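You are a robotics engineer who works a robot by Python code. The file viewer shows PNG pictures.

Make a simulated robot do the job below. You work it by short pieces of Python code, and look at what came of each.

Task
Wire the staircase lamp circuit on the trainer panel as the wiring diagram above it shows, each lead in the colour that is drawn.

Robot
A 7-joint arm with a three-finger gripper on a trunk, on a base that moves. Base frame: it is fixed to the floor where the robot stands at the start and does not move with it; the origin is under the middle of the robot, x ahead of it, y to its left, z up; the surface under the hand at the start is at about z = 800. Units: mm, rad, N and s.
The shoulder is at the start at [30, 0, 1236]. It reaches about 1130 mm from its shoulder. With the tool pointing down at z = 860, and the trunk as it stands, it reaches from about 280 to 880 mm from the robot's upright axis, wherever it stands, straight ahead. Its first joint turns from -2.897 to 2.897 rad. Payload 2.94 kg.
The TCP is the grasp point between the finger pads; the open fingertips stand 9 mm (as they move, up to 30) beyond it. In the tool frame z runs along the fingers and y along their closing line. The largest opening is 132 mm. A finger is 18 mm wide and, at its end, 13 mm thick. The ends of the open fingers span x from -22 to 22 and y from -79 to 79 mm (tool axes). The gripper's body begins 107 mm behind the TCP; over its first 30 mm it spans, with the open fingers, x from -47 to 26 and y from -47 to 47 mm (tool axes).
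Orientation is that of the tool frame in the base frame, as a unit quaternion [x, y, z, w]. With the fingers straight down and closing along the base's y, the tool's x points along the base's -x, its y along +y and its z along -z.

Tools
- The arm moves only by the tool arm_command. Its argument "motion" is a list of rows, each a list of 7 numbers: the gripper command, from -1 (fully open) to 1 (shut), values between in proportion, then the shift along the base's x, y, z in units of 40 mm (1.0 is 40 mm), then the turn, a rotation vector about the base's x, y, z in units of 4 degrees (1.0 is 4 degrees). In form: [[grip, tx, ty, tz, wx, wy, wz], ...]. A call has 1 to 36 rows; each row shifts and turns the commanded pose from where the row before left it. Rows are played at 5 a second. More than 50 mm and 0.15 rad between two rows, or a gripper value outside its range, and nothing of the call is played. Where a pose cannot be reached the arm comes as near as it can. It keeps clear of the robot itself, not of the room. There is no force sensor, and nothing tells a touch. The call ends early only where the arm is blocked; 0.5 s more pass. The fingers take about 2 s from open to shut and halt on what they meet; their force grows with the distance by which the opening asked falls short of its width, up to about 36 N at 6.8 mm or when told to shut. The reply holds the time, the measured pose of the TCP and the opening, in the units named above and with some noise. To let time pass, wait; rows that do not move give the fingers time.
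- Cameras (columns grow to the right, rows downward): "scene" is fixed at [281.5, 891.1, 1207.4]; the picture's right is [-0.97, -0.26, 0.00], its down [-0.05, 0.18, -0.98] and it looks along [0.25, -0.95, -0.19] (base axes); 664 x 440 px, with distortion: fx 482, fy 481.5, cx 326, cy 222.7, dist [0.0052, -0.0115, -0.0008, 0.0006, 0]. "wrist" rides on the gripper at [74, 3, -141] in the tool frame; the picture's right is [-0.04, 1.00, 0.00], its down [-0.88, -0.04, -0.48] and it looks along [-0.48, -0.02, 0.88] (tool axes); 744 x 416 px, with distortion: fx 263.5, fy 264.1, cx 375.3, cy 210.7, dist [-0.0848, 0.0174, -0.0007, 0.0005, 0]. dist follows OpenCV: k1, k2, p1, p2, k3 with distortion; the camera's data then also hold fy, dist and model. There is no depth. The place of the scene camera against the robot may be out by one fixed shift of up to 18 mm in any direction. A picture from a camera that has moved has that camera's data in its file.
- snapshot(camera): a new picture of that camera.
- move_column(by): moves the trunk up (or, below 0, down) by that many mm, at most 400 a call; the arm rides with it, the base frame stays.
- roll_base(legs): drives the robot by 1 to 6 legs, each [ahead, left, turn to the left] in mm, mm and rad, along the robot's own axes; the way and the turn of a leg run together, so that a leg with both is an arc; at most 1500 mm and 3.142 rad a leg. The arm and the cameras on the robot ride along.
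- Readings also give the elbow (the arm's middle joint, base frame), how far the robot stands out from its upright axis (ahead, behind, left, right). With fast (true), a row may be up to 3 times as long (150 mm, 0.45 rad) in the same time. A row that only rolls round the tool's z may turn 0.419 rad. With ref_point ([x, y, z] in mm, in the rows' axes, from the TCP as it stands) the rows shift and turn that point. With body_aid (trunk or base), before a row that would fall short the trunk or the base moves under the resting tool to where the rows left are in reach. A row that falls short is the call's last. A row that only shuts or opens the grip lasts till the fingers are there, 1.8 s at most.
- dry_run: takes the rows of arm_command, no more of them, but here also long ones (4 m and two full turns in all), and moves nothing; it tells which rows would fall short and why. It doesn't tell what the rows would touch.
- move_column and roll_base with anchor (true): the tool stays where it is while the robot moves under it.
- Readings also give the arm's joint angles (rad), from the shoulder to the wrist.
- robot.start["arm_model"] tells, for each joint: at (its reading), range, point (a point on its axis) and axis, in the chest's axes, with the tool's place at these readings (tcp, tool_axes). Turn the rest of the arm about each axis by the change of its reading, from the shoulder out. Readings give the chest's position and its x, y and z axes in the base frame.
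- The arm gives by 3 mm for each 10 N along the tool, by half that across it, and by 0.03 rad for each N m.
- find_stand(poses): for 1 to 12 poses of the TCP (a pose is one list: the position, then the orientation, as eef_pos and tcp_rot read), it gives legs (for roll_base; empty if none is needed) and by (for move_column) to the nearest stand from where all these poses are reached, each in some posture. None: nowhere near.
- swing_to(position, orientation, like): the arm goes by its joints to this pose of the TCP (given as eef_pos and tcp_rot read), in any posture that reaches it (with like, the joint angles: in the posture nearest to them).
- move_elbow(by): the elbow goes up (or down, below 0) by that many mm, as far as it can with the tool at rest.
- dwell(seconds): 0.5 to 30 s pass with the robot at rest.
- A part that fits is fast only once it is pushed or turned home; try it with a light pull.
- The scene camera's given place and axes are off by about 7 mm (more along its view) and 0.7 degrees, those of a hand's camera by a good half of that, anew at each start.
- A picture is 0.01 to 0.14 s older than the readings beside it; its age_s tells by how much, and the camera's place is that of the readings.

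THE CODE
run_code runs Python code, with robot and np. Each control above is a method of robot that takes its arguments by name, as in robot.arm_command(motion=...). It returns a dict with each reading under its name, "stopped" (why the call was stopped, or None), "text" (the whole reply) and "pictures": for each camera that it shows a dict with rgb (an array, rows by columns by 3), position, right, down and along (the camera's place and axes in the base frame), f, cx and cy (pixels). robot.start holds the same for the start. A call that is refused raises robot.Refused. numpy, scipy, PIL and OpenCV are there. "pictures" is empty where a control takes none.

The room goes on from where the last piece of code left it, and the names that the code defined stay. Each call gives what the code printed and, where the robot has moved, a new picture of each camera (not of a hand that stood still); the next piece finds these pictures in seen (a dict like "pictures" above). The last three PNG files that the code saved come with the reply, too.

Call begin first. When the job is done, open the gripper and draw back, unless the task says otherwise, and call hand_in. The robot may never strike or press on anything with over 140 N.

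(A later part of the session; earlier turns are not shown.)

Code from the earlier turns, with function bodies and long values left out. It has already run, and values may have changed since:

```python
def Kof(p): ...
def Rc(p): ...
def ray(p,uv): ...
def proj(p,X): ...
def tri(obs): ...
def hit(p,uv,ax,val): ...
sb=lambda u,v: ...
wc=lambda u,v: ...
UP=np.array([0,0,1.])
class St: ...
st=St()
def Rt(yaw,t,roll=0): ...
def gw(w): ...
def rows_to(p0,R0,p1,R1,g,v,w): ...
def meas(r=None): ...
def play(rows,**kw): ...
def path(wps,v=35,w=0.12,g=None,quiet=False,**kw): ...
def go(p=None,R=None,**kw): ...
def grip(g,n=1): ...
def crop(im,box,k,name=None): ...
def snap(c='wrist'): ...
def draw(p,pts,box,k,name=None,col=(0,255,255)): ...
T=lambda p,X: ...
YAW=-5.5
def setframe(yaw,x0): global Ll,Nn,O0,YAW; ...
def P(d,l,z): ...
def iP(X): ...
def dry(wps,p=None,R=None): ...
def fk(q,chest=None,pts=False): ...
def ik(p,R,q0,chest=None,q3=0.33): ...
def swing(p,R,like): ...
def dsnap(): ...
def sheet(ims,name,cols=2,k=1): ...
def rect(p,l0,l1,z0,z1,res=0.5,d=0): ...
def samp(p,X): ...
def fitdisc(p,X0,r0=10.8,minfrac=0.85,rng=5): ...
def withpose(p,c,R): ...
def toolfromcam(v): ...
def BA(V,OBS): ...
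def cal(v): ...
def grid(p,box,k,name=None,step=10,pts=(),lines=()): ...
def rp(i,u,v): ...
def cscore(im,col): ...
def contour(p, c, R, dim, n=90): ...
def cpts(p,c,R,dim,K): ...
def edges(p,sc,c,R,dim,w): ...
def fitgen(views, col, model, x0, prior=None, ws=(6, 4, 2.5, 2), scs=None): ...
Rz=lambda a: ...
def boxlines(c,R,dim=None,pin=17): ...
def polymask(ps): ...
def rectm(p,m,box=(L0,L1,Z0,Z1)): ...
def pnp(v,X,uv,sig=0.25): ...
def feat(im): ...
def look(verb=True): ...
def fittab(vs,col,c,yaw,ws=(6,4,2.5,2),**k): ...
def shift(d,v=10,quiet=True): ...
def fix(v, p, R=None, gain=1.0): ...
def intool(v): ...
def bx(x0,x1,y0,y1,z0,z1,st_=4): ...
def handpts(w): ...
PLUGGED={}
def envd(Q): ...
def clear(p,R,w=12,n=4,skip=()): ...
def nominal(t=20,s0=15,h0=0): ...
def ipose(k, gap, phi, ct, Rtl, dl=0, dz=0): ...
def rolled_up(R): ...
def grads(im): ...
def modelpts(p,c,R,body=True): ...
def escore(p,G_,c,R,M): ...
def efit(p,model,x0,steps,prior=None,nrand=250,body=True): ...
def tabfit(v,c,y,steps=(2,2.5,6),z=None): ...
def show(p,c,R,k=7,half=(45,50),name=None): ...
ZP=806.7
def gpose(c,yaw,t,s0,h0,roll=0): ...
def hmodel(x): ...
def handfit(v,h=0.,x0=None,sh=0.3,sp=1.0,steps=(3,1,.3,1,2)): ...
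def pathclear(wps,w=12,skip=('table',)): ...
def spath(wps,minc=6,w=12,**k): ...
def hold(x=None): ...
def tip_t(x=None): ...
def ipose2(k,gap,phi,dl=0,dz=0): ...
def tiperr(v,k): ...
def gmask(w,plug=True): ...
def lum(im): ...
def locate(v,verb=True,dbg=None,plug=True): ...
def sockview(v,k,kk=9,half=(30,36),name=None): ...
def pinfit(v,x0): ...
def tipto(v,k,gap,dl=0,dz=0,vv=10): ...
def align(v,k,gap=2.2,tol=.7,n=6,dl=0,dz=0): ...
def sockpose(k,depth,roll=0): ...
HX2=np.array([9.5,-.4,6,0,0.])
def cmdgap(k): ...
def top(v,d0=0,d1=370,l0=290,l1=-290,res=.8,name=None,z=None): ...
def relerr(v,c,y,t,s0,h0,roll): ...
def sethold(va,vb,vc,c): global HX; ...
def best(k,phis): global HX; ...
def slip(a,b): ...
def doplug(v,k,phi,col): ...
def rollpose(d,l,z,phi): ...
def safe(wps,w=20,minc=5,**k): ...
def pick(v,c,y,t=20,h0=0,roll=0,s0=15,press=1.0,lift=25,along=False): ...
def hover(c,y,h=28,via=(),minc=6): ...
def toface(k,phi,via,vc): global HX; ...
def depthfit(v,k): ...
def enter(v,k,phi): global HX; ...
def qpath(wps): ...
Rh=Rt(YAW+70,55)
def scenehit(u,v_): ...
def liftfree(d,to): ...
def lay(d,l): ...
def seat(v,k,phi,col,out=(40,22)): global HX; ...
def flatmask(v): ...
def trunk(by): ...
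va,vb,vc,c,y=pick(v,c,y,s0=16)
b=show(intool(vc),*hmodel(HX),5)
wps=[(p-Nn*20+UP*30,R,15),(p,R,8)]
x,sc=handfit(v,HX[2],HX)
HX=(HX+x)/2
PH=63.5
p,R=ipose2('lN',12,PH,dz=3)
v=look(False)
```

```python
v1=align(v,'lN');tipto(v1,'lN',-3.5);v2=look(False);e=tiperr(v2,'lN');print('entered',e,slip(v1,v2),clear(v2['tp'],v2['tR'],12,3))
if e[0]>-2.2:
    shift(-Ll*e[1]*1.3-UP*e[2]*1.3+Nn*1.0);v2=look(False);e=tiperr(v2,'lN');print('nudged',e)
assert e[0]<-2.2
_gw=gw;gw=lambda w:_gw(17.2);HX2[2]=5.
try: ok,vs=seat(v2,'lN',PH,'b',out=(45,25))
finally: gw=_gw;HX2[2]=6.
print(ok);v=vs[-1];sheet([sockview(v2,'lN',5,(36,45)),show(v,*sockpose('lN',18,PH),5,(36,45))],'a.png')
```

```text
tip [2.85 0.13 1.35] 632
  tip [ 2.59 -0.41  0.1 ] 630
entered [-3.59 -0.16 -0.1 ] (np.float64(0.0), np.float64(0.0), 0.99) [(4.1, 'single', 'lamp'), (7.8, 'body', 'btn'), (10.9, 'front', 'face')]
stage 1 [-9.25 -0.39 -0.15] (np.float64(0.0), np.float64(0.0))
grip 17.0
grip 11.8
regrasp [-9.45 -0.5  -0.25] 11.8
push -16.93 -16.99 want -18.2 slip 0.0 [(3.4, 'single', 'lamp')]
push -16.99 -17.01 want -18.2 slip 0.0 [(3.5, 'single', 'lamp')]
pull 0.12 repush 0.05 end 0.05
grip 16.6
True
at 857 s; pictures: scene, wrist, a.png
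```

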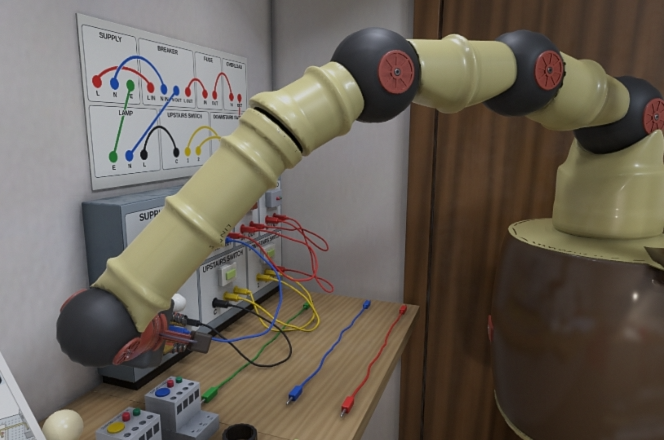

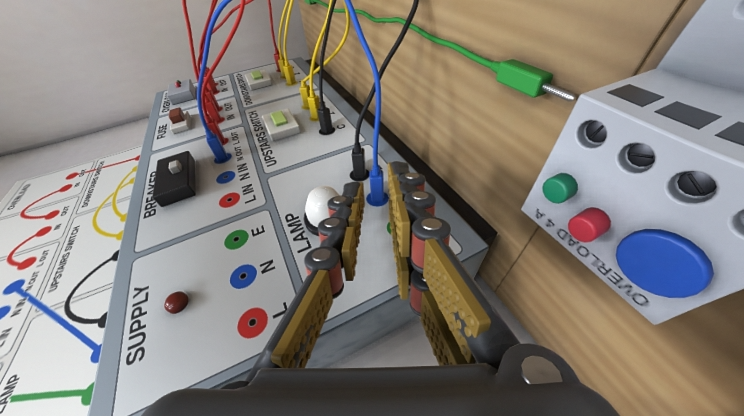

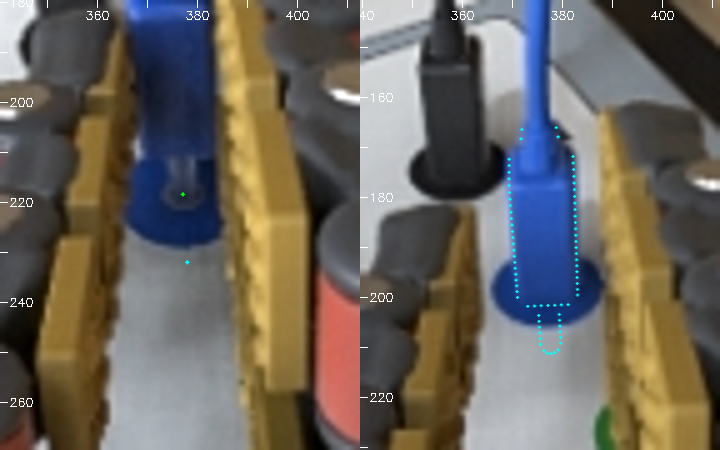

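```python
safe([(st.p+np.array([0,0,30])-Nn*30,None,10),rollpose(140,260,990,45)+(20,)])
trunk(215)
v,c,y,sc=hover(P(118,243,ZP),YAW+90,via=[(P(150,255,980),Rt(YAW+10,38)),(P(130,250,930),Rt(YAW+80,24))]);assert sc>.8
```

```text
min clearance (22.8, 'single', 'lamp', 0, np.float64(0.17))
at [619.8 273.7 992.8] err [-0.31  0.73  2.8 ] rot [ 0.2   0.23 -0.03] w 16.6 q [-0.728, 0.834, 0.239, 1.354, 2.307, -1.225, -1.946]
None [-2.3  1.  -1.3] [-0.728, 1.162, 0.166, 1.264, 2.255, -1.121, -1.812] [-468.0, 72.0]
pick clearance [(27.2, 'body', 'lamp'), (34.3, 'front', 'relay')]
min clearance (26.2, 'front', 'relay', 2, np.float64(0.5))
at [638.  245.8 863.1] err [-1.28  1.52  0.26] rot [0.07 0.17 0.23] w 16.6 q [-0.248, 1.201, 0.143, 1.457, -2.128, -0.391, 0.958]
plug [117.16 240.27 806.7 ] 91.8 0.965 77
at 873 s; pictures: scene, wrist
```

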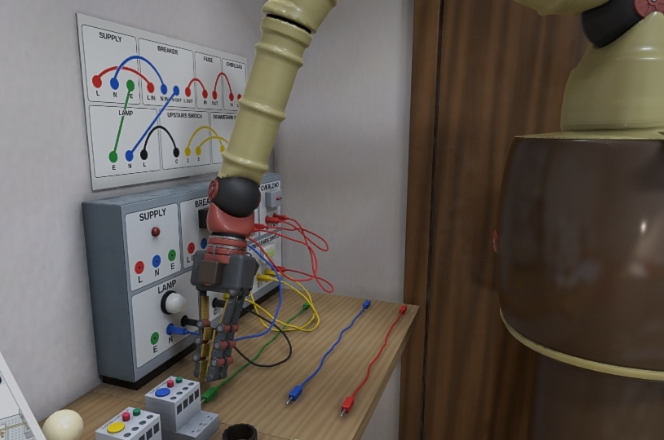

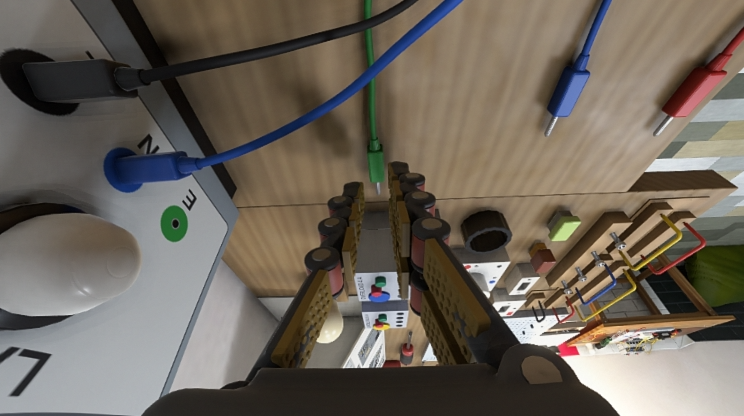

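```python
grip(gw(20),2);v=look(False)
va,vb,vc,c,y=pick(v,c,y,s0=15.5);sethold(va,vb,vc,c);b=show(intool(vc),*hmodel(HX),5)
safe([(P(150,240,885),None,10),(P(230,270,930),Rt(YAW+90,25),12)],w=12);s1=snap('scene')
safe([(P(290,320,1010),Rt(YAW+85,35),12)],w=12);s2=snap('scene')
sheet([q['rgb'][170:440,120:420] for q in (s1,s2)],'a.png',2,2)
```

```text
grip 19.8
  pick err [ 0.18 -0.99  6.64] 1.006 67
  pick err [-1.14  1.09  0.  ] 0.917 69
grip 12.2
held 12.2
before shut [ 1.69 -1.15  0.02]
[(array([ 2.12, -0.66,  0.  , -0.14,  0.09]), np.float64(0.911)), (array([ 2.15, -0.59,  0.  , -0.02,  0.18]), np.float64(1.158))]
min clearance (30.0, 'front', 'relay', 0, np.float64(0.83))
at [531.7 293.3 930.1] err [0.09 1.16 0.1 ] rot [-0.21  0.4  -0.01] w 12.2 q [-0.351, 0.859, 0.421, 1.663, -1.56, -0.389, 0.482]
min clearance (91.4, 'single', 'relaylow', 0, np.float64(0.17))
at [ 476.9  349.4 1010.5] err [-0.15  1.38  0.5 ] rot [-0.04  0.17  0.39] w 12.2 q [-0.44, 0.597, 0.593, 1.784, -1.173, -0.531, 0.265]
at 887 s; pictures: scene, wrist, a.png
```

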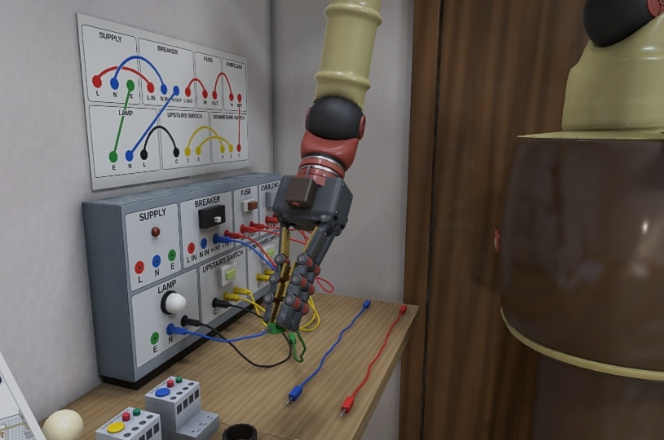

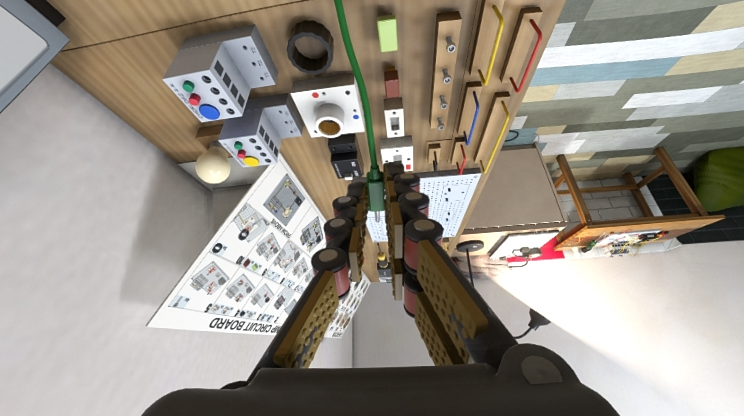

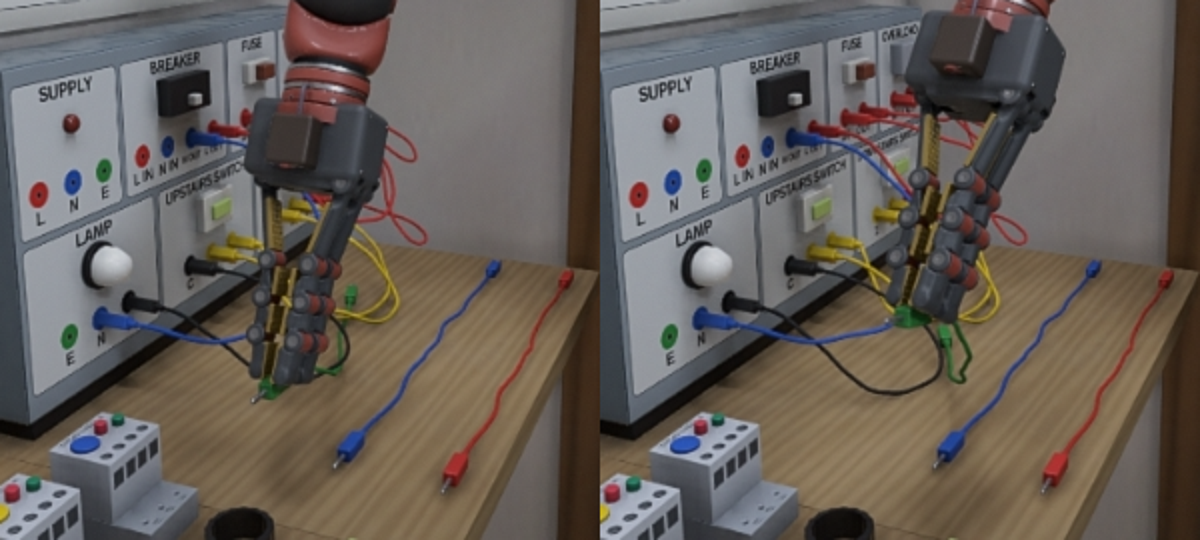

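```python
wps=[(P(280,285,1170),Rt(YAW+75,45),15),(P(255,240,1290),Rh,12),(P(203,268,1290),Rh,10)];dry(wps);safe(wps,w=12);st.r=robot.dwell(seconds=3);s1=snap('scene')
path([(P(203,268,1266),None,6),(P(207,211,1235),None,8),(P(213,165,1180),None,10),(P(215,130,1110),Rt(YAW+45,45),15)],quiet=True);s2=snap('scene')
best('sE',(30,45,60))
v,good=toface('sE',45,[(P(170,160,1065),Rt(YAW+5,40),20)],vc)
sheet([q['rgb'][170:440,120:420] for q in (s1,s2)],'b.png',2,1.5)
if good: v=doplug(v,'sE',45,'g')
else: show(intool(v),*hmodel(HX),5,name='a.png')
```

```text
every row is in reach
min clearance (190.2, 'single', 'relay', 0, np.float64(0.17))
at [ 558.5  287.8 1287.7] err [ 0.24  0.42 -2.3 ] rot [-0.1   0.12  0.03] w 12.2 q [-0.202, 0.195, 0.391, 2.053, -1.328, -0.737, 0.606]
(30, (7.9, 'front', 'pilot'), (8.8, 'front', 'pilot'))
(45, (12.5, 'front', 'pilot'), (13.3, 'front', 'pilot'))
(60, (17.2, 'single', 'face'), (16.0, 'single', 'face'))
min clearance (44.5, 'front', 'face', 2, np.float64(1.0))
at [ 678.   193.4 1025. ] err [ 0.61  1.29 -0.1 ] rot [0.06 0.08 0.09] w 12.2 q [-0.583, 1.148, 0.045, 1.393, 2.152, -1.063, -1.862]
at socket [29.98 -0.01 -0.37] [ 2.36 -0.45  0.   -0.2  -0.31] 1.076 [-0.18  0.08] 12.2 555
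pinfit [0.37 0.05] 0.97
  tip [2.9  0.1  0.05] 614
entered [-5.06 -0.55 -0.36] slip (np.float64(0.0), np.float64(0.0), 0.99)
stage 1 [-8.47 -0.48 -0.39] (np.float64(0.0), np.float64(0.0))
grip 18.7
grip 11.6
regrasp [-8.35 -1.08 -0.31] 11.6
push -17.48 -18.14 want -17.88 slip 0.0 [(4.2, 'front', 'face')]
push -18.14 -18.21 want -17.88 slip 0.0 [(4.1, 'front', 'face')]
pull 0.04 repush 0.04 end 0.03
grip 20.1
OK
at 927 s; pictures: scene, wrist, b.png, a.png
```

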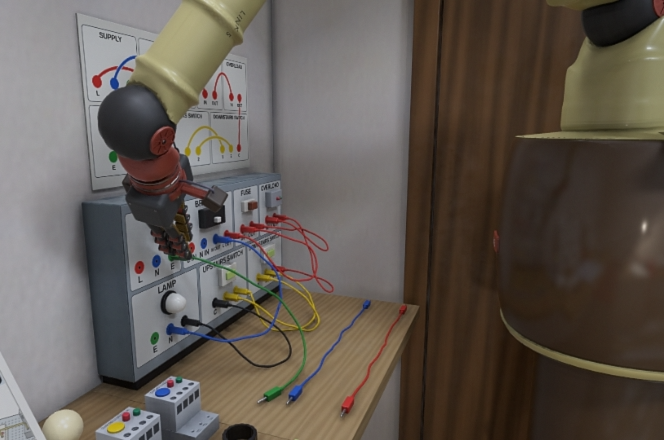

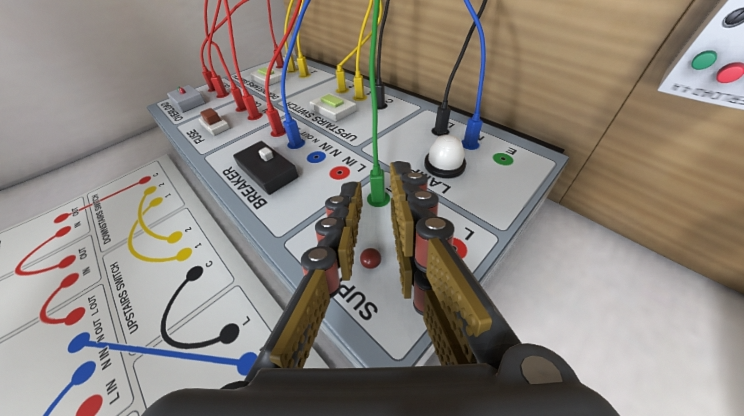

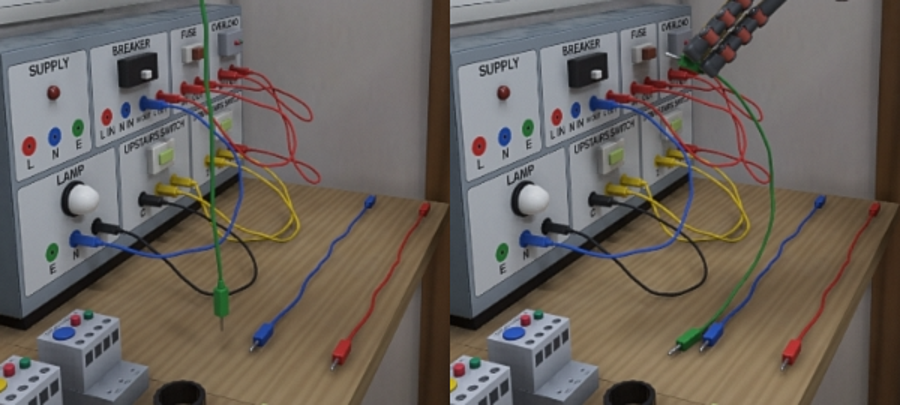

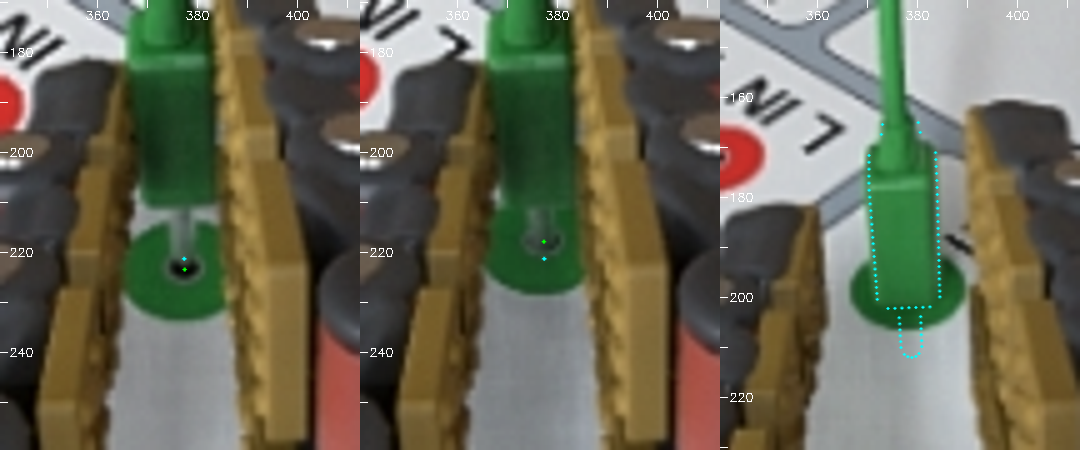

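```python
c=scenehit(270,395);print(iP(c))
safe([rollpose(120,270,1080,45)+(20,),(P(240,280,1050),Rt(YAW+10,38)),(P(250,250,940),Rt(YAW+60,25))]);v=look()
top(v,100,360,320,40,.5,'b.png');c,y,sc=tabfit(v,c,YAW+62,(8,8,15));print(iP(c),y-YAW,sc)
```

```text
[209.64 216.31 806.7 ]
min clearance (26.8, 'front', 'pilot', 0, np.float64(0.17))
at [512.  274.5 941.9] err [2.33 0.21 1.9 ] rot [ 0.11  0.04 -0.23] w 20.1 q [-0.415, 0.663, 0.668, 1.71, -0.653, -0.358, 0.138]
locate n 263 rms mm 0.03 shift [-0.43 -1.44 -0.34]
[209.77 202.51 806.7 ] 70.56294223001453 1.027
at 933 s; pictures: scene, wrist, b.png
```

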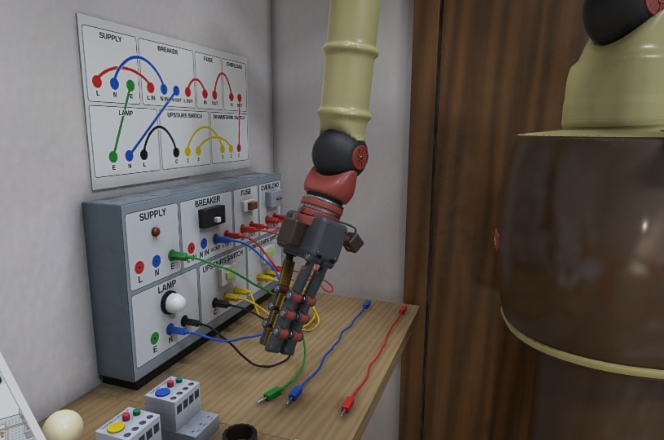

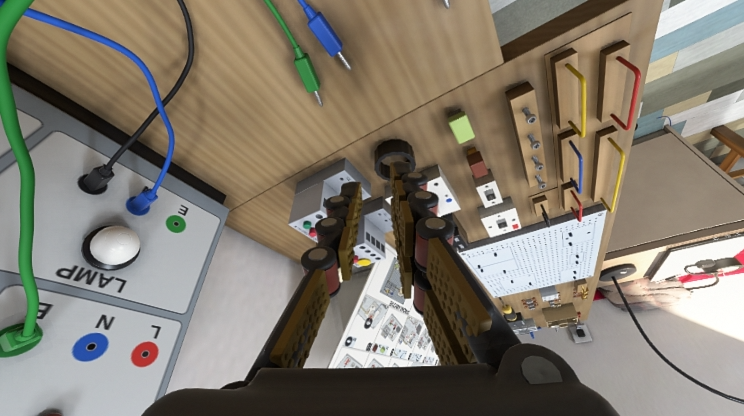

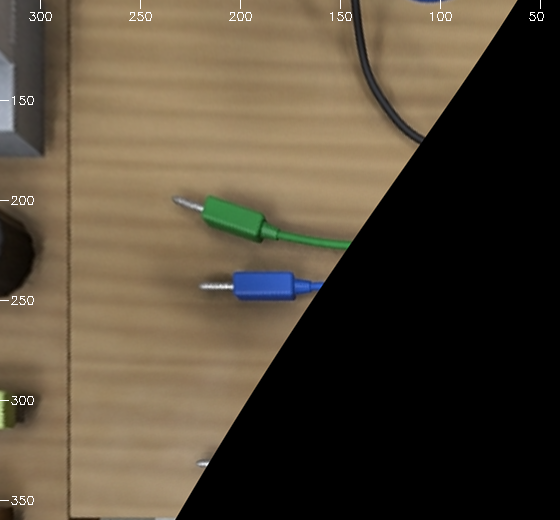

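```python
grip(gw(17),2)
v,c,y,sc=hover(c,y);assert sc>.8
va,vb,vc,c,y=pick(v,c,y,s0=15.5);sethold(va,vb,vc,c);b=show(intool(vc),*hmodel(HX),5)
best('lE',(25,35,45))
v,good=toface('lE',35,[(P(205,225,915),None,15),(P(170,250,930),Rt(YAW+10,36),20),rollpose(135,245,920,35)+(20,)],vc)
if good: v=doplug(v,'lE',35,'g')
else: sheet([b,show(intool(v),*hmodel(HX),5)],'b.png')
```

```text
grip 17.1
pick clearance [(80.4, 'front', 'relaylow'), (92.9, 'single', 'relaylow')]
min clearance (76.8, 'front', 'relaylow', 0, np.float64(0.67))
at [541.3 214.2 862.1] err [ 0.57 -0.07 -0.74] rot [ 0.27 -0.03  0.19] w 17.1 q [-0.267, 0.93, 0.518, 1.607, -1.063, -0.307, 0.209]
plug [209.91 201.36 806.7 ] 71.0 0.951 118
  pick err [1.   0.87 6.5 ] 0.95 87
  pick err [-0.22 -0.27 -0.7 ] 0.941 81
grip 12.2
held 12.2
before shut [0.86 0.4  0.76]
[(array([ 2.1 , -0.57,  0.3 ,  0.1 ,  0.55]), np.float64(0.906)), (array([ 2.09, -0.55,  0.29, -0.03,  0.35]), np.float64(1.002))]
(25, (11.9, 'single', 'lamp'), (10.9, 'single', 'p_lN'))
(35, (16.8, 'single', 'lamp'), (13.0, 'single', 'p_lN'))
(45, (17.2, 'single', 'face'), (15.3, 'single', 'p_lN'))
min clearance (29.5, 'single', 'p_lN', 4, np.float64(1.0))
at [683.8 244.5 898.8] err [ 0.93 -0.17  0.68] rot [-0.33 -0.24  0.07] w 12.2 q [-0.604, 1.37, 0.051, 1.187, 2.201, -0.908, -1.799]
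at socket [29.79 -0.88  0.78] [ 2.07 -0.51  0.33  0.16  0.31] 0.977 [0.03 0.13] 12.2 666
pinfit [ 0.54 -0.14] 0.88
  tip [3.65 0.5  0.65] 633
  tip [ 1.11 -0.05  0.12] 634
entered [-3.35 -0.34 -0.35] slip (np.float64(0.0), np.float64(0.0), 0.98)
stage 1 [-9.75 -0.49 -0.53] (np.float64(0.0), np.float64(0.0))
grip 18.7
grip 12.0
regrasp [-10.33  -0.38  -1.06] 12.0
push -16.69 -18.65 want -18.57 slip 0.0 [(3.7, 'front', 'face')]
push -18.65 -18.74 want -18.57 slip 0.0 [(3.6, 'front', 'face')]
pull 0.05 repush 0.06 end 0.06
grip 20.0
OK
at 972 s; pictures: scene, wrist, a.png
```

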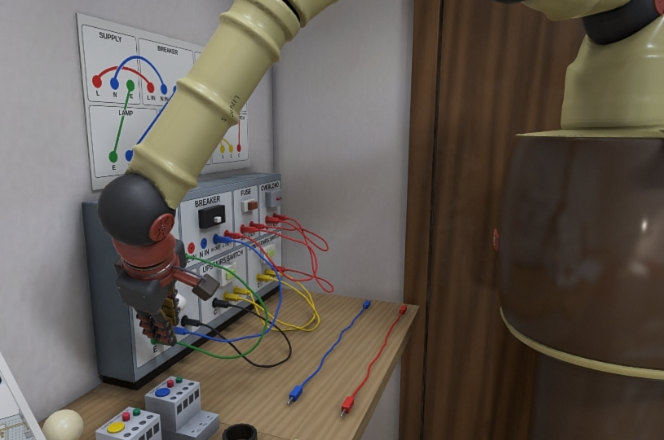

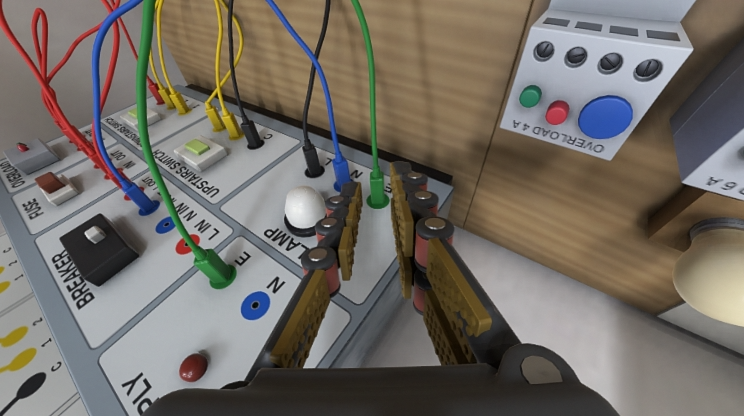

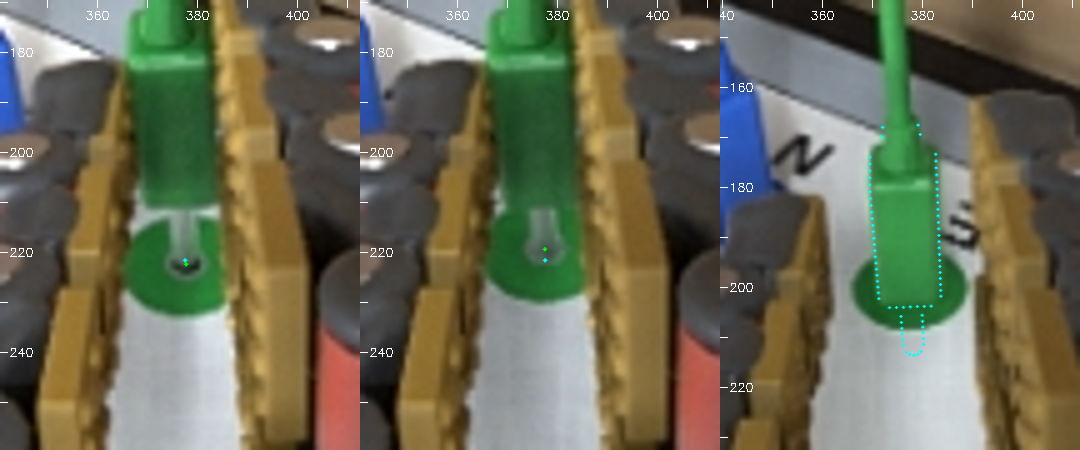

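```python
v,c,y,sc=hover(P(243,187,ZP),YAW+90,via=[(st.p+Ll*40+UP*40-Nn*30,None,15),(P(260,300,980),Rt(YAW+10,38)),(P(255,230,930),Rt(YAW+80,24))]);assert sc>.8
va,vb,vc,c,y=pick(v,c,y,s0=16);sethold(va,vb,vc,c);b=show(intool(vc),*hmodel(HX),5)
s1=liftfree(252,(245,240));lay(245,240)
best('bNin',(35,45,55,65))
v,good=toface('bNin',48,[(P(170,90,1075),Rt(YAW+5,40),20)],vc)
sheet([b,show(intool(v),*hmodel(HX),5)],'b.png');print(good)
```

```text
pick clearance [(112.2, 'single', 'relaylow'), (117.4, 'front', 'relaylow')]
min clearance (29.5, 'front', 'face', 0, np.float64(0.17))
at [510.3 199.9 864.1] err [ 1.1  -1.48  1.26] rot [0.14 0.11 0.06] w 20.0 q [-0.225, 0.963, 0.461, 1.658, -1.401, -0.339, 0.166]
plug [243.34 187.14 806.7 ] 90.7 1.129 48
  pick err [ 1.57 -0.69  6.39] 1.13 0
  pick err [-0.52 -0.47  0.16] 1.112 38
grip 11.8
held 11.8
before shut [ 1.59  0.36 -0.13]
[(array([ 2.19, -0.51, -0.06, -0.14, -0.21]), np.float64(1.059)), (array([ 2.14, -0.53, -0.06, -0.1 ,  0.11]), np.float64(1.114))]
every row is in reach
min clearance (100.7, 'single', 'relaylow', 0, np.float64(0.83))
at [ 514.7  279.  1291.4] err [-0.45  0.25  1.4 ] rot [-0.17 -0.06  0.4 ] w 11.8 q [-0.202, 0.173, 0.33, 2.208, -1.257, -0.756, 0.501]
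(35, (5.0, 'single', 'hdl'), (4.0, 'single', 'hdl'))
(45, (8.4, 'single', 'brk'), (7.7, 'single', 'hdl'))
(55, (8.2, 'single', 'brk'), (8.2, 'single', 'brk'))
(65, (0.9, 'front', 'p_sE'), (1.0, 'front', 'p_sE'))
min clearance (32.4, 'single', 'p_bNout', 2, np.float64(1.0))
at [ 667.3   99.1 1024.1] err [-0.44  0.51  0.02] rot [ 0.01 -0.14  0.28] w 11.8 q [-0.48, 1.098, 0.08, 1.545, 1.981, -1.002, -1.759]
at socket [30.2  -0.41  0.6 ] [ 2.26 -0.72 -0.05 -0.2  -0.66] 1.169 [-0.79  0.07] 11.8 496
True
at 1011 s; pictures: scene, wrist, b.png
```

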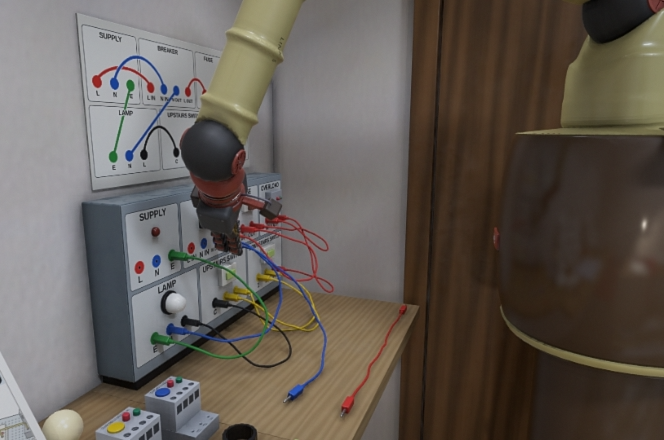

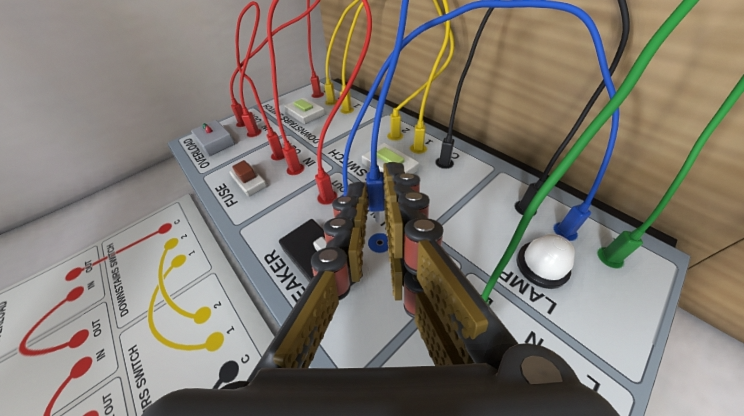

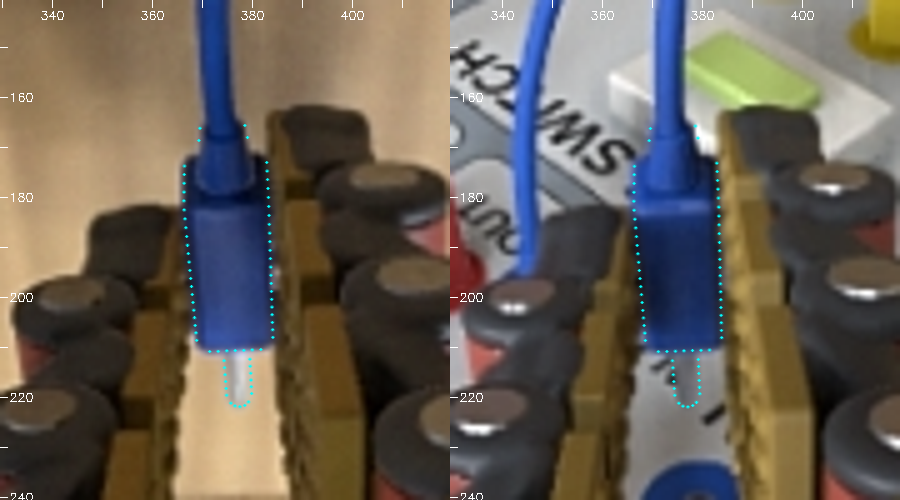

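```python
v=doplug(v,'bNin',48,'b')
if 'bNin' in PLUGGED:
    c=scenehit(295,392);print(iP(c))
    safe([rollpose(110,170,1100,45)+(20,),(P(290,240,1080),Rt(YAW+10,38)),(P(275,235,940),Rt(YAW+65,25))]);v=look()
    top(v,130,370,320,40,.5,'b.png');c,y,sc=tabfit(v,c,YAW+75,(10,12,15));print(iP(c),y-YAW,sc)
```

```text
pinfit [0.62 0.31] 0.98
  tip [2.51 0.33 0.14] 552
entered [-3.82 -0.31  0.2 ] slip (np.float64(0.0), np.float64(0.0), 0.99)
stage 1 [-9.6  -0.37 -0.08] (np.float64(0.0), np.float64(0.0))
grip 18.8
grip 12.0
regrasp [-8.28  0.23  0.1 ] 12.0
push -16.64 -16.71 want -16.68 slip 0.0 [(5.6, 'front', 'face')]
push -16.71 -16.77 want -16.68 slip 0.0 [(5.5, 'front', 'face')]
pull 0.1 repush 0.07 end 0.05
grip 20.1
OK
[243.06 194.08 806.7 ]
min clearance (23.0, 'front', 'p_sE', 0, np.float64(0.17))
at [480.6 259.9 942.7] err [-2.66 -2.03  2.7 ] rot [ 0.18 -0.   -0.03] w 20.1 q [-0.391, 0.677, 0.651, 1.789, -0.672, -0.424, 0.033]
locate n 231 rms mm 0.03 shift [ 0.41 -0.8   0.16]
[243.77 189.02 806.7 ] 91.09437442844317 1.265
at 1038 s; pictures: scene, wrist, a.png, b.png
```

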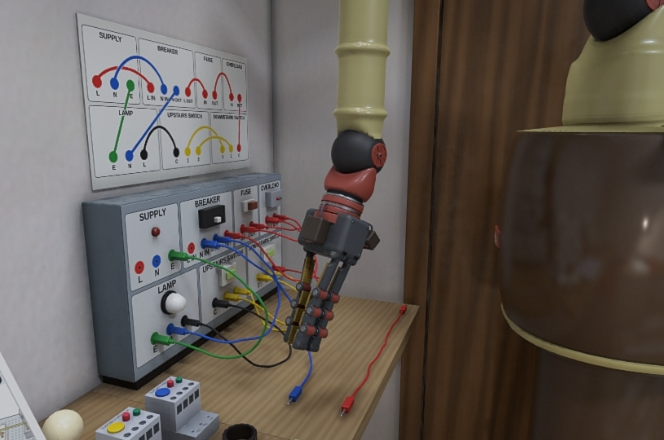

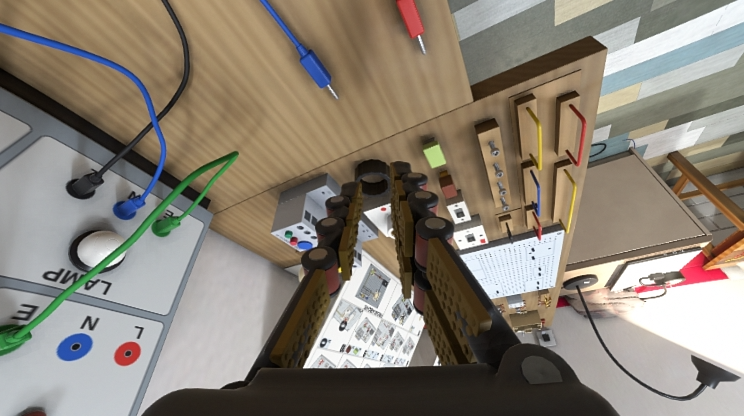

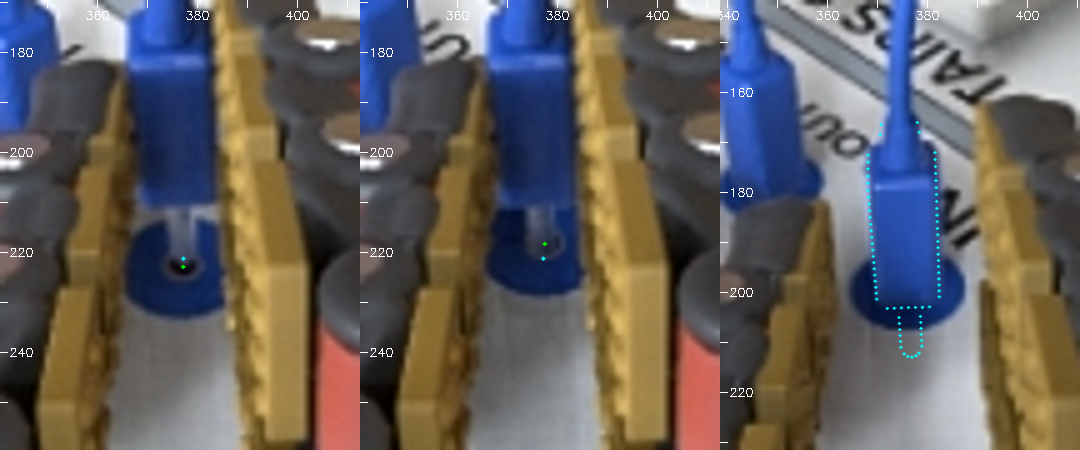

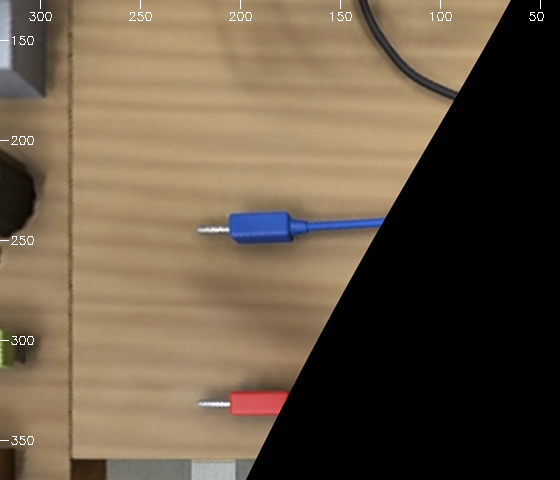

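```python
v,c,y,sc=hover(c,y);assert sc>.8
va,vb,vc,c,y=pick(v,c,y,s0=15.5);sethold(va,vb,vc,c);b=show(intool(vc),*hmodel(HX),5)
best('sN',(30,40))
v,good=toface('sN',38,[(P(250,205,960),None,20),(P(230,230,1060),Rt(YAW+10,38),25),rollpose(150,230,1060,38)+(20,)],vc)
if good: v=doplug(v,'sN',38,'b')
else: sheet([b,show(intool(v),*hmodel(HX),5)],'b.png')
```

```text
pick clearance [(110.3, 'single', 'relaylow'), (116.8, 'front', 'relaylow')]
min clearance (104.5, 'single', 'relaylow', 0, np.float64(0.67))
at [507.5 201.5 866.3] err [-1.32 -1.95  3.46] rot [0.3  0.04 0.27] w 20.1 q [-0.225, 0.991, 0.414, 1.688, -1.389, -0.344, 0.129]
plug [244.3  190.38 806.7 ] 91.5 1.119 0
  pick err [0.39 0.71 7.64] 1.111 0
  pick err [-0.18  0.81 -0.03] 1.116 0
grip 12.1
held 12.1
before shut [ 0.65 -0.78  0.01]
[(array([ 2.15, -0.48,  0.01, -0.12, -0.17]), np.float64(1.057)), (array([ 2.13, -0.49,  0.  , -0.13,  0.02]), np.float64(1.127))]
(30, (13.4, 'single', 'pilot'), (11.7, 'single', 'p_sE'))
(40, (12.7, 'single', 'pilot'), (13.4, 'single', 'pilot'))
min clearance (30.3, 'single', 'p_sE', 4, np.float64(1.0))
at [ 680.1  228.3 1030.8] err [-1.09 -1.01  3.35] rot [-0.27 -0.24  0.53] w 12.1 q [-0.599, 1.126, 0.023, 1.41, 2.201, -0.976, -1.862]
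at socket [30.21 -2.24  2.47] [ 2.39 -0.45  0.01 -0.13  0.36] 1.175 [0.3 0.2] 12.1 469
pinfit [ 0.56 -0.1 ] 1.04
  tip [ 2.65 -0.29  0.39] 470
entered [-3.38 -0.   -0.08] slip (np.float64(0.0), np.float64(0.0), 0.98)
stage 1 [-10.17  -0.12  -0.02] (np.float64(0.0), np.float64(0.25))
grip 18.7
grip 12.0
regrasp [-10.12   0.65   0.64] 12.0
push -16.39 -17.72 want -17.95 slip 0.0 [(4.5, 'front', 'face')]
push -17.72 -17.8 want -17.95 slip 0.0 [(4.4, 'front', 'face')]
pull 0.13 repush 0.11 end 0.1
grip 19.9
OK
at 1076 s; pictures: scene, wrist, a.png
```

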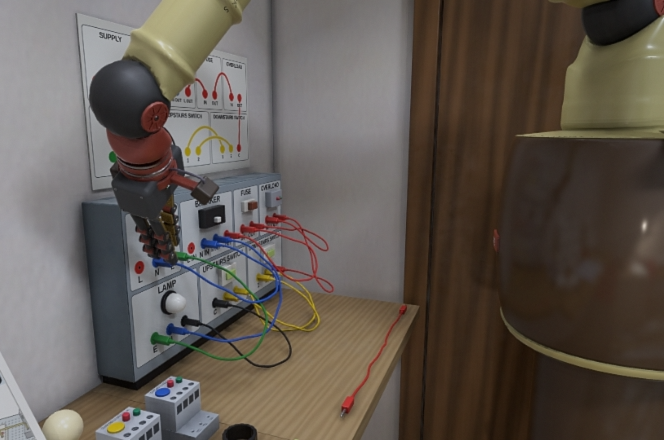

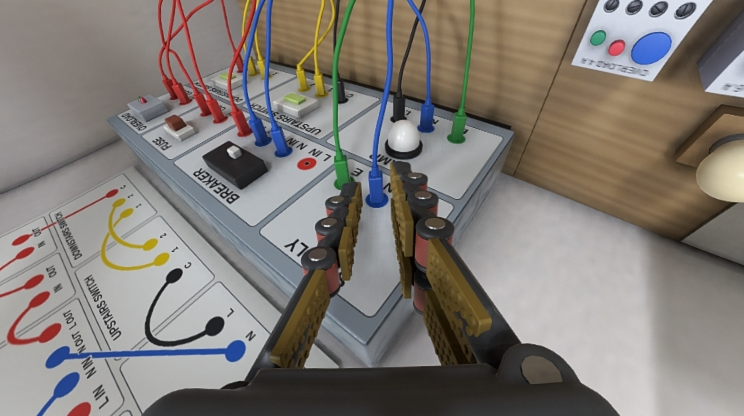

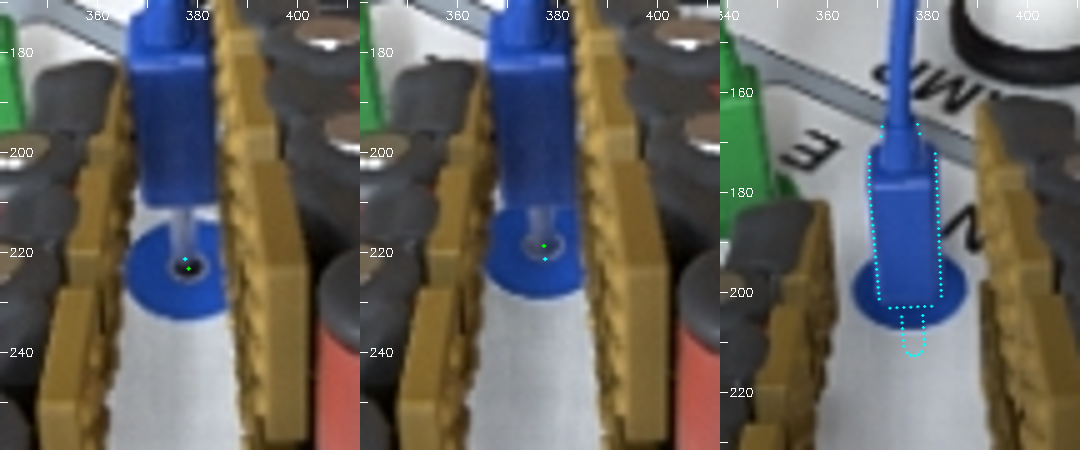

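```python
v,c,y,sc=hover(P(331,189,ZP),YAW+90,via=[rollpose(120,280,1100,38)+(20,),(P(310,270,1080),Rt(YAW+10,38)),(P(330,215,930),Rt(YAW+80,24))]);assert sc>.8
va,vb,vc,c,y=pick(v,c,y,s0=15.5);sethold(va,vb,vc,c);b=show(intool(vc),*hmodel(HX),5)
s1=liftfree(322,(275,250));lay(275,250)
best('bLin',(15,25,35))
v,good=toface('bLin',25,[(P(170,115,1085),Rt(YAW+5,40),20)],vc)
sheet([b,show(intool(v),*hmodel(HX),5)],'b.png');print(good)
```

```text
pick clearance [(163.2, 'single', 'relaylow'), (185.4, 'front', 'relaylow')]
min clearance (35.0, 'front', 'face', 0, np.float64(0.17))
at [422.3 212.5 863.6] err [0.44 0.12 0.76] rot [ 0.06 -0.02  0.36] w 19.9 q [-0.302, 0.808, 0.71, 1.703, -0.974, -0.394, -0.211]
plug [332.27 189.02 806.7 ] 90.0 1.038 0
  pick err [ 0.5  -0.04  5.75] 1.04 0
  pick err [ 0.95  0.37 -0.84] 1.026 0
grip 12.4
held 12.4
before shut [-0.48 -0.6   0.84]
[(array([ 1.33, -0.6 ,  0.29, -0.13, -0.22]), np.float64(0.906)), (array([ 1.29, -0.56,  0.29, -0.07, -0.11]), np.float64(0.988))]
every row is in reach
min clearance (151.0, 'single', 'relaylow', 0, np.float64(1.0))
at [ 484.3  290.1 1291.8] err [-2.04 -1.67  1.8 ] rot [-0.01 -0.31  0.1 ] w 12.4 q [-0.248, 0.11, 0.375, 2.255, -1.171, -0.75, 0.447]
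(15, (9.1, 'single', 'brk'), (9.5, 'single', 'brk'))
(25, (10.3, 'front', 'p_sE'), (10.5, 'front', 'p_sE'))
(35, (5.0, 'front', 'p_sE'), (5.2, 'front', 'p_sE'))
min clearance (17.2, 'front', 'p_sE', 2, np.float64(1.0))
at [ 668.1  128.6 1031.5] err [-3.67 -0.75  0.92] rot [ 0.14 -0.1   0.19] w 12.4 q [-0.41, 0.958, 0.028, 1.737, 2.011, -0.604, -1.695]
at socket [33.99 -2.51  0.08] [ 1.84 -0.49  0.32  0.4  -0.04] 1.065 [0.18 0.71] 12.4 550
True
at 1114 s; pictures: scene, wrist, b.png
```

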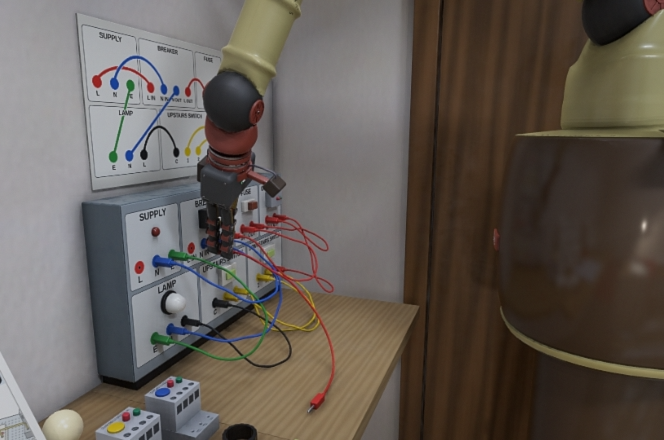

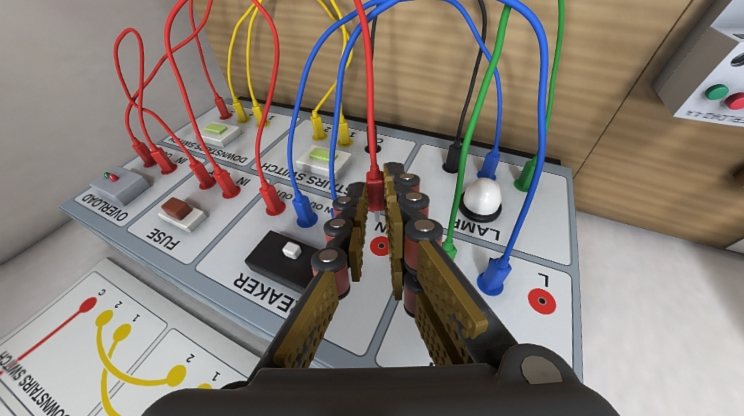

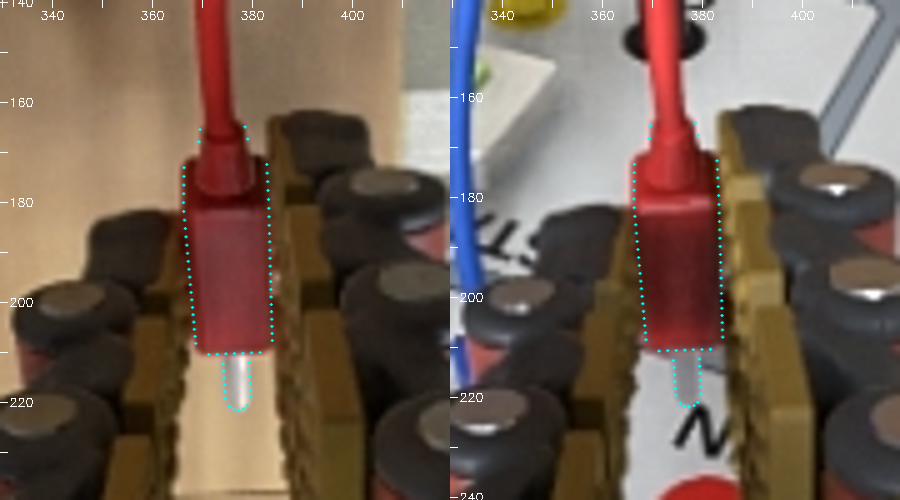

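```python
v=doplug(v,'bLin',25,'r')
if 'bLin' in PLUGGED:
    c=scenehit(318,402);print(iP(c))
    safe([rollpose(110,150,1110,25)+(20,),(P(310,230,1090),Rt(YAW+10,38)),(P(300,240,945),Rt(YAW+70,25))]);v=look()
    top(v,130,370,320,40,.5,'b.png');c,y,sc=tabfit(v,c,YAW+95,(10,12,20));print(iP(c),y-YAW,sc)
```

```text
pinfit [ 1.03 -0.1 ] 1.1
  tip [ 3.55 -0.95 -0.13] 531
  tip [ 2.21  0.36 -0.04] 539
entered [-4.57  0.   -0.15] slip (np.float64(0.0), np.float64(0.0), 0.97)
stage 1 [-8.94 -0.05 -0.17] (np.float64(0.0), np.float64(0.0))
grip 18.8
grip 12.0
regrasp [-8.35  0.5   0.06] 12.0
push -16.79 -17.97 want -17.41 slip 0.0 [(4.3, 'front', 'face')]
push -17.97 -18.04 want -17.41 slip 0.0 [(4.3, 'front', 'face')]
pull 0.06 repush 0.04 end 0.03
grip 20.2
OK
[288.31 208.08 806.7 ]
min clearance (28.7, 'front', 'p_sE', 0, np.float64(0.17))
at [456.2 269.4 946.2] err [-2.71 -0.07  1.2 ] rot [0.24 0.03 0.19] w 20.2 q [-0.412, 0.675, 0.632, 1.84, -0.705, -0.449, -0.009]
locate n 141 rms mm 0.03 shift [-0.36 -2.12  0.09]
[285.55 197.14 806.7 ] 92.81714516820622 1.088
at 1141 s; pictures: scene, wrist, a.png, b.png
```

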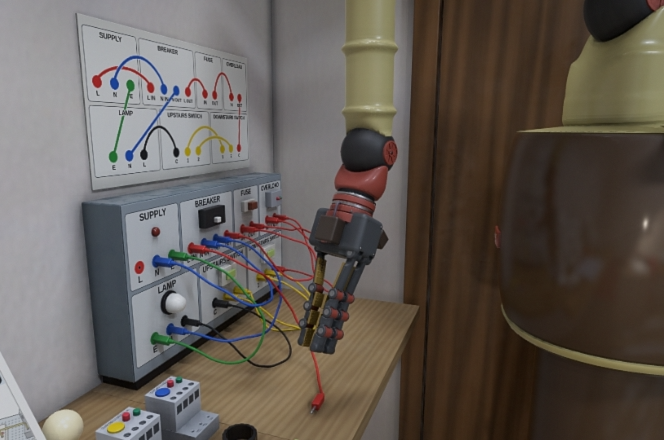

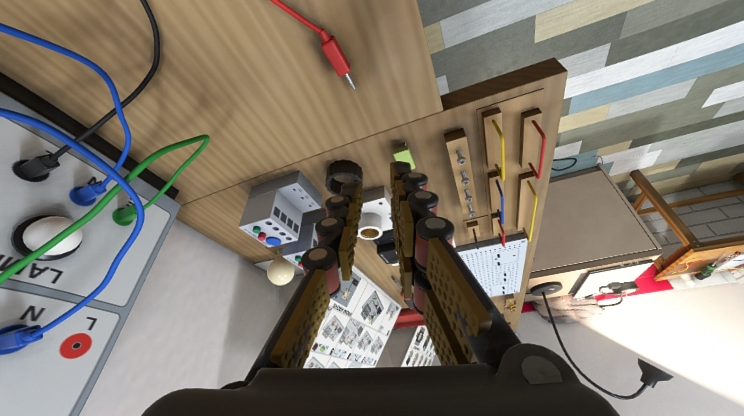

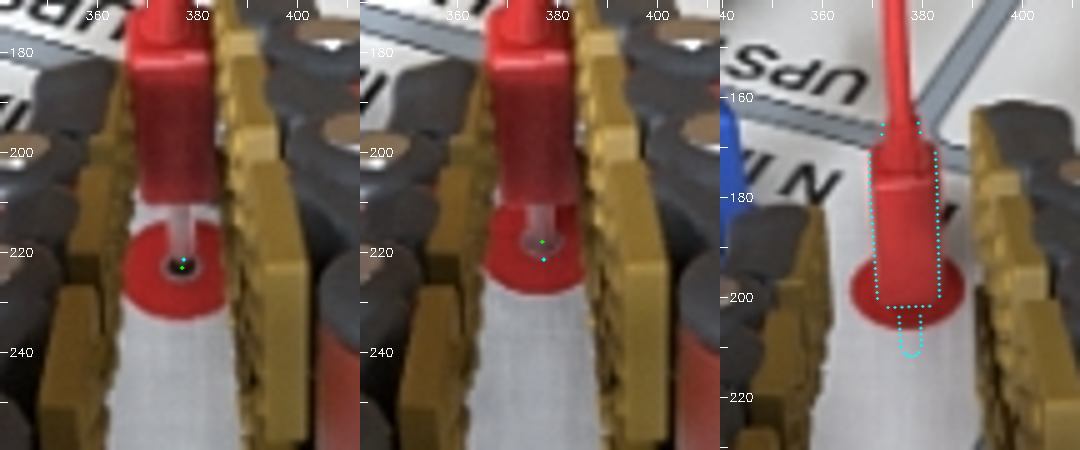

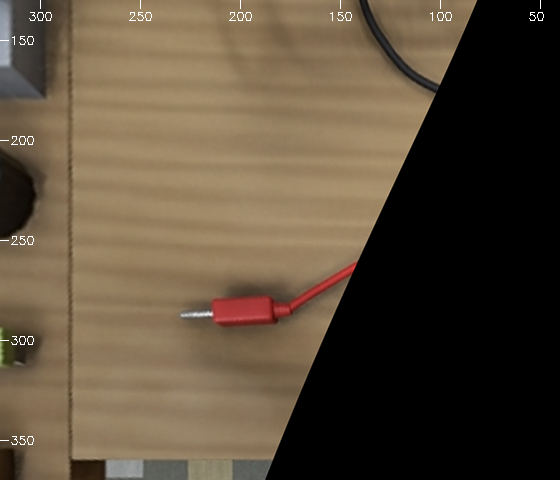

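```python
v,c,y,sc=hover(c,y);assert sc>.8
va,vb,vc,c,y=pick(v,c,y,s0=15.5);sethold(va,vb,vc,c);b=show(intool(vc),*hmodel(HX),5)
best('sL',(25,35))
v,good=toface('sL',30,[(P(280,210,960),None,20),(P(240,255,1065),Rt(YAW+10,38),25),rollpose(150,265,1065,30)+(20,)],vc)
if good: v=doplug(v,'sL',30,'r')
else: sheet([b,show(intool(v),*hmodel(HX),5)],'b.png')
```

```text
pick clearance [(124.7, 'single', 'relaylow'), (143.4, 'front', 'relaylow')]
min clearance (122.0, 'single', 'relaylow', 0, np.float64(0.67))
at [465.5 213.3 861.8] err [-2.88 -2.48 -1.04] rot [0.37 0.12 0.45] w 20.2 q [-0.272, 0.935, 0.513, 1.71, -1.204, -0.363, -0.052]
plug [285.88 198.   806.7 ] 92.9 1.049 0
  pick err [ 0.55 -0.74  5.89] 1.077 0
  pick err [-0.12 -0.79 -0.51] 1.05 18
grip 12.1
held 12.1
before shut [0.78 0.87 0.58]
[(array([ 1.93, -0.64,  0.28, -0.13, -0.4 ]), np.float64(0.874)), (array([ 1.77, -0.63,  0.28,  0.09, -0.4 ]), np.float64(0.962))]
(25, (14.5, 'single', 'p_sN'), (10.9, 'single', 'p_sN'))
(35, (16.8, 'single', 'face'), (13.0, 'single', 'p_sN'))
min clearance (28.6, 'single', 'p_sN', 4, np.float64(1.0))
at [ 684.6  265.3 1029.1] err [-0.83 -0.63 -0.29] rot [-0.22 -0.28  0.58] w 12.1 q [-0.607, 1.112, -0.012, 1.428, 2.274, -0.869, -1.871]
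at socket [31.08 -1.17  0.69] [ 1.89 -0.48  0.3   0.14 -0.3 ] 1.04 [0.26 0.13] 12.1 407
pinfit [0.55 0.2 ] 1.02
  tip [ 1.69 -1.08 -0.51] 369
  tip [ 2.57 -0.61  0.1 ] 373
entered [-2.52 -0.27  0.01] slip (np.float64(0.0), np.float64(0.0), 0.91)
stage 1 [-9.47 -0.22 -0.23] (np.float64(0.0), np.float64(0.0))
grip 18.8
grip 11.9
regrasp [-9.38  0.52  0.27] 11.9
push -16.92 -17.74 want -17.91 slip 0.0 [(4.6, 'front', 'face')]
push -17.74 -17.79 want -17.91 slip 0.0 [(4.5, 'front', 'face')]
pull 0.09 repush 0.04 end 0.03
grip 19.8
OK
at 1181 s; pictures: scene, wrist, a.png
```

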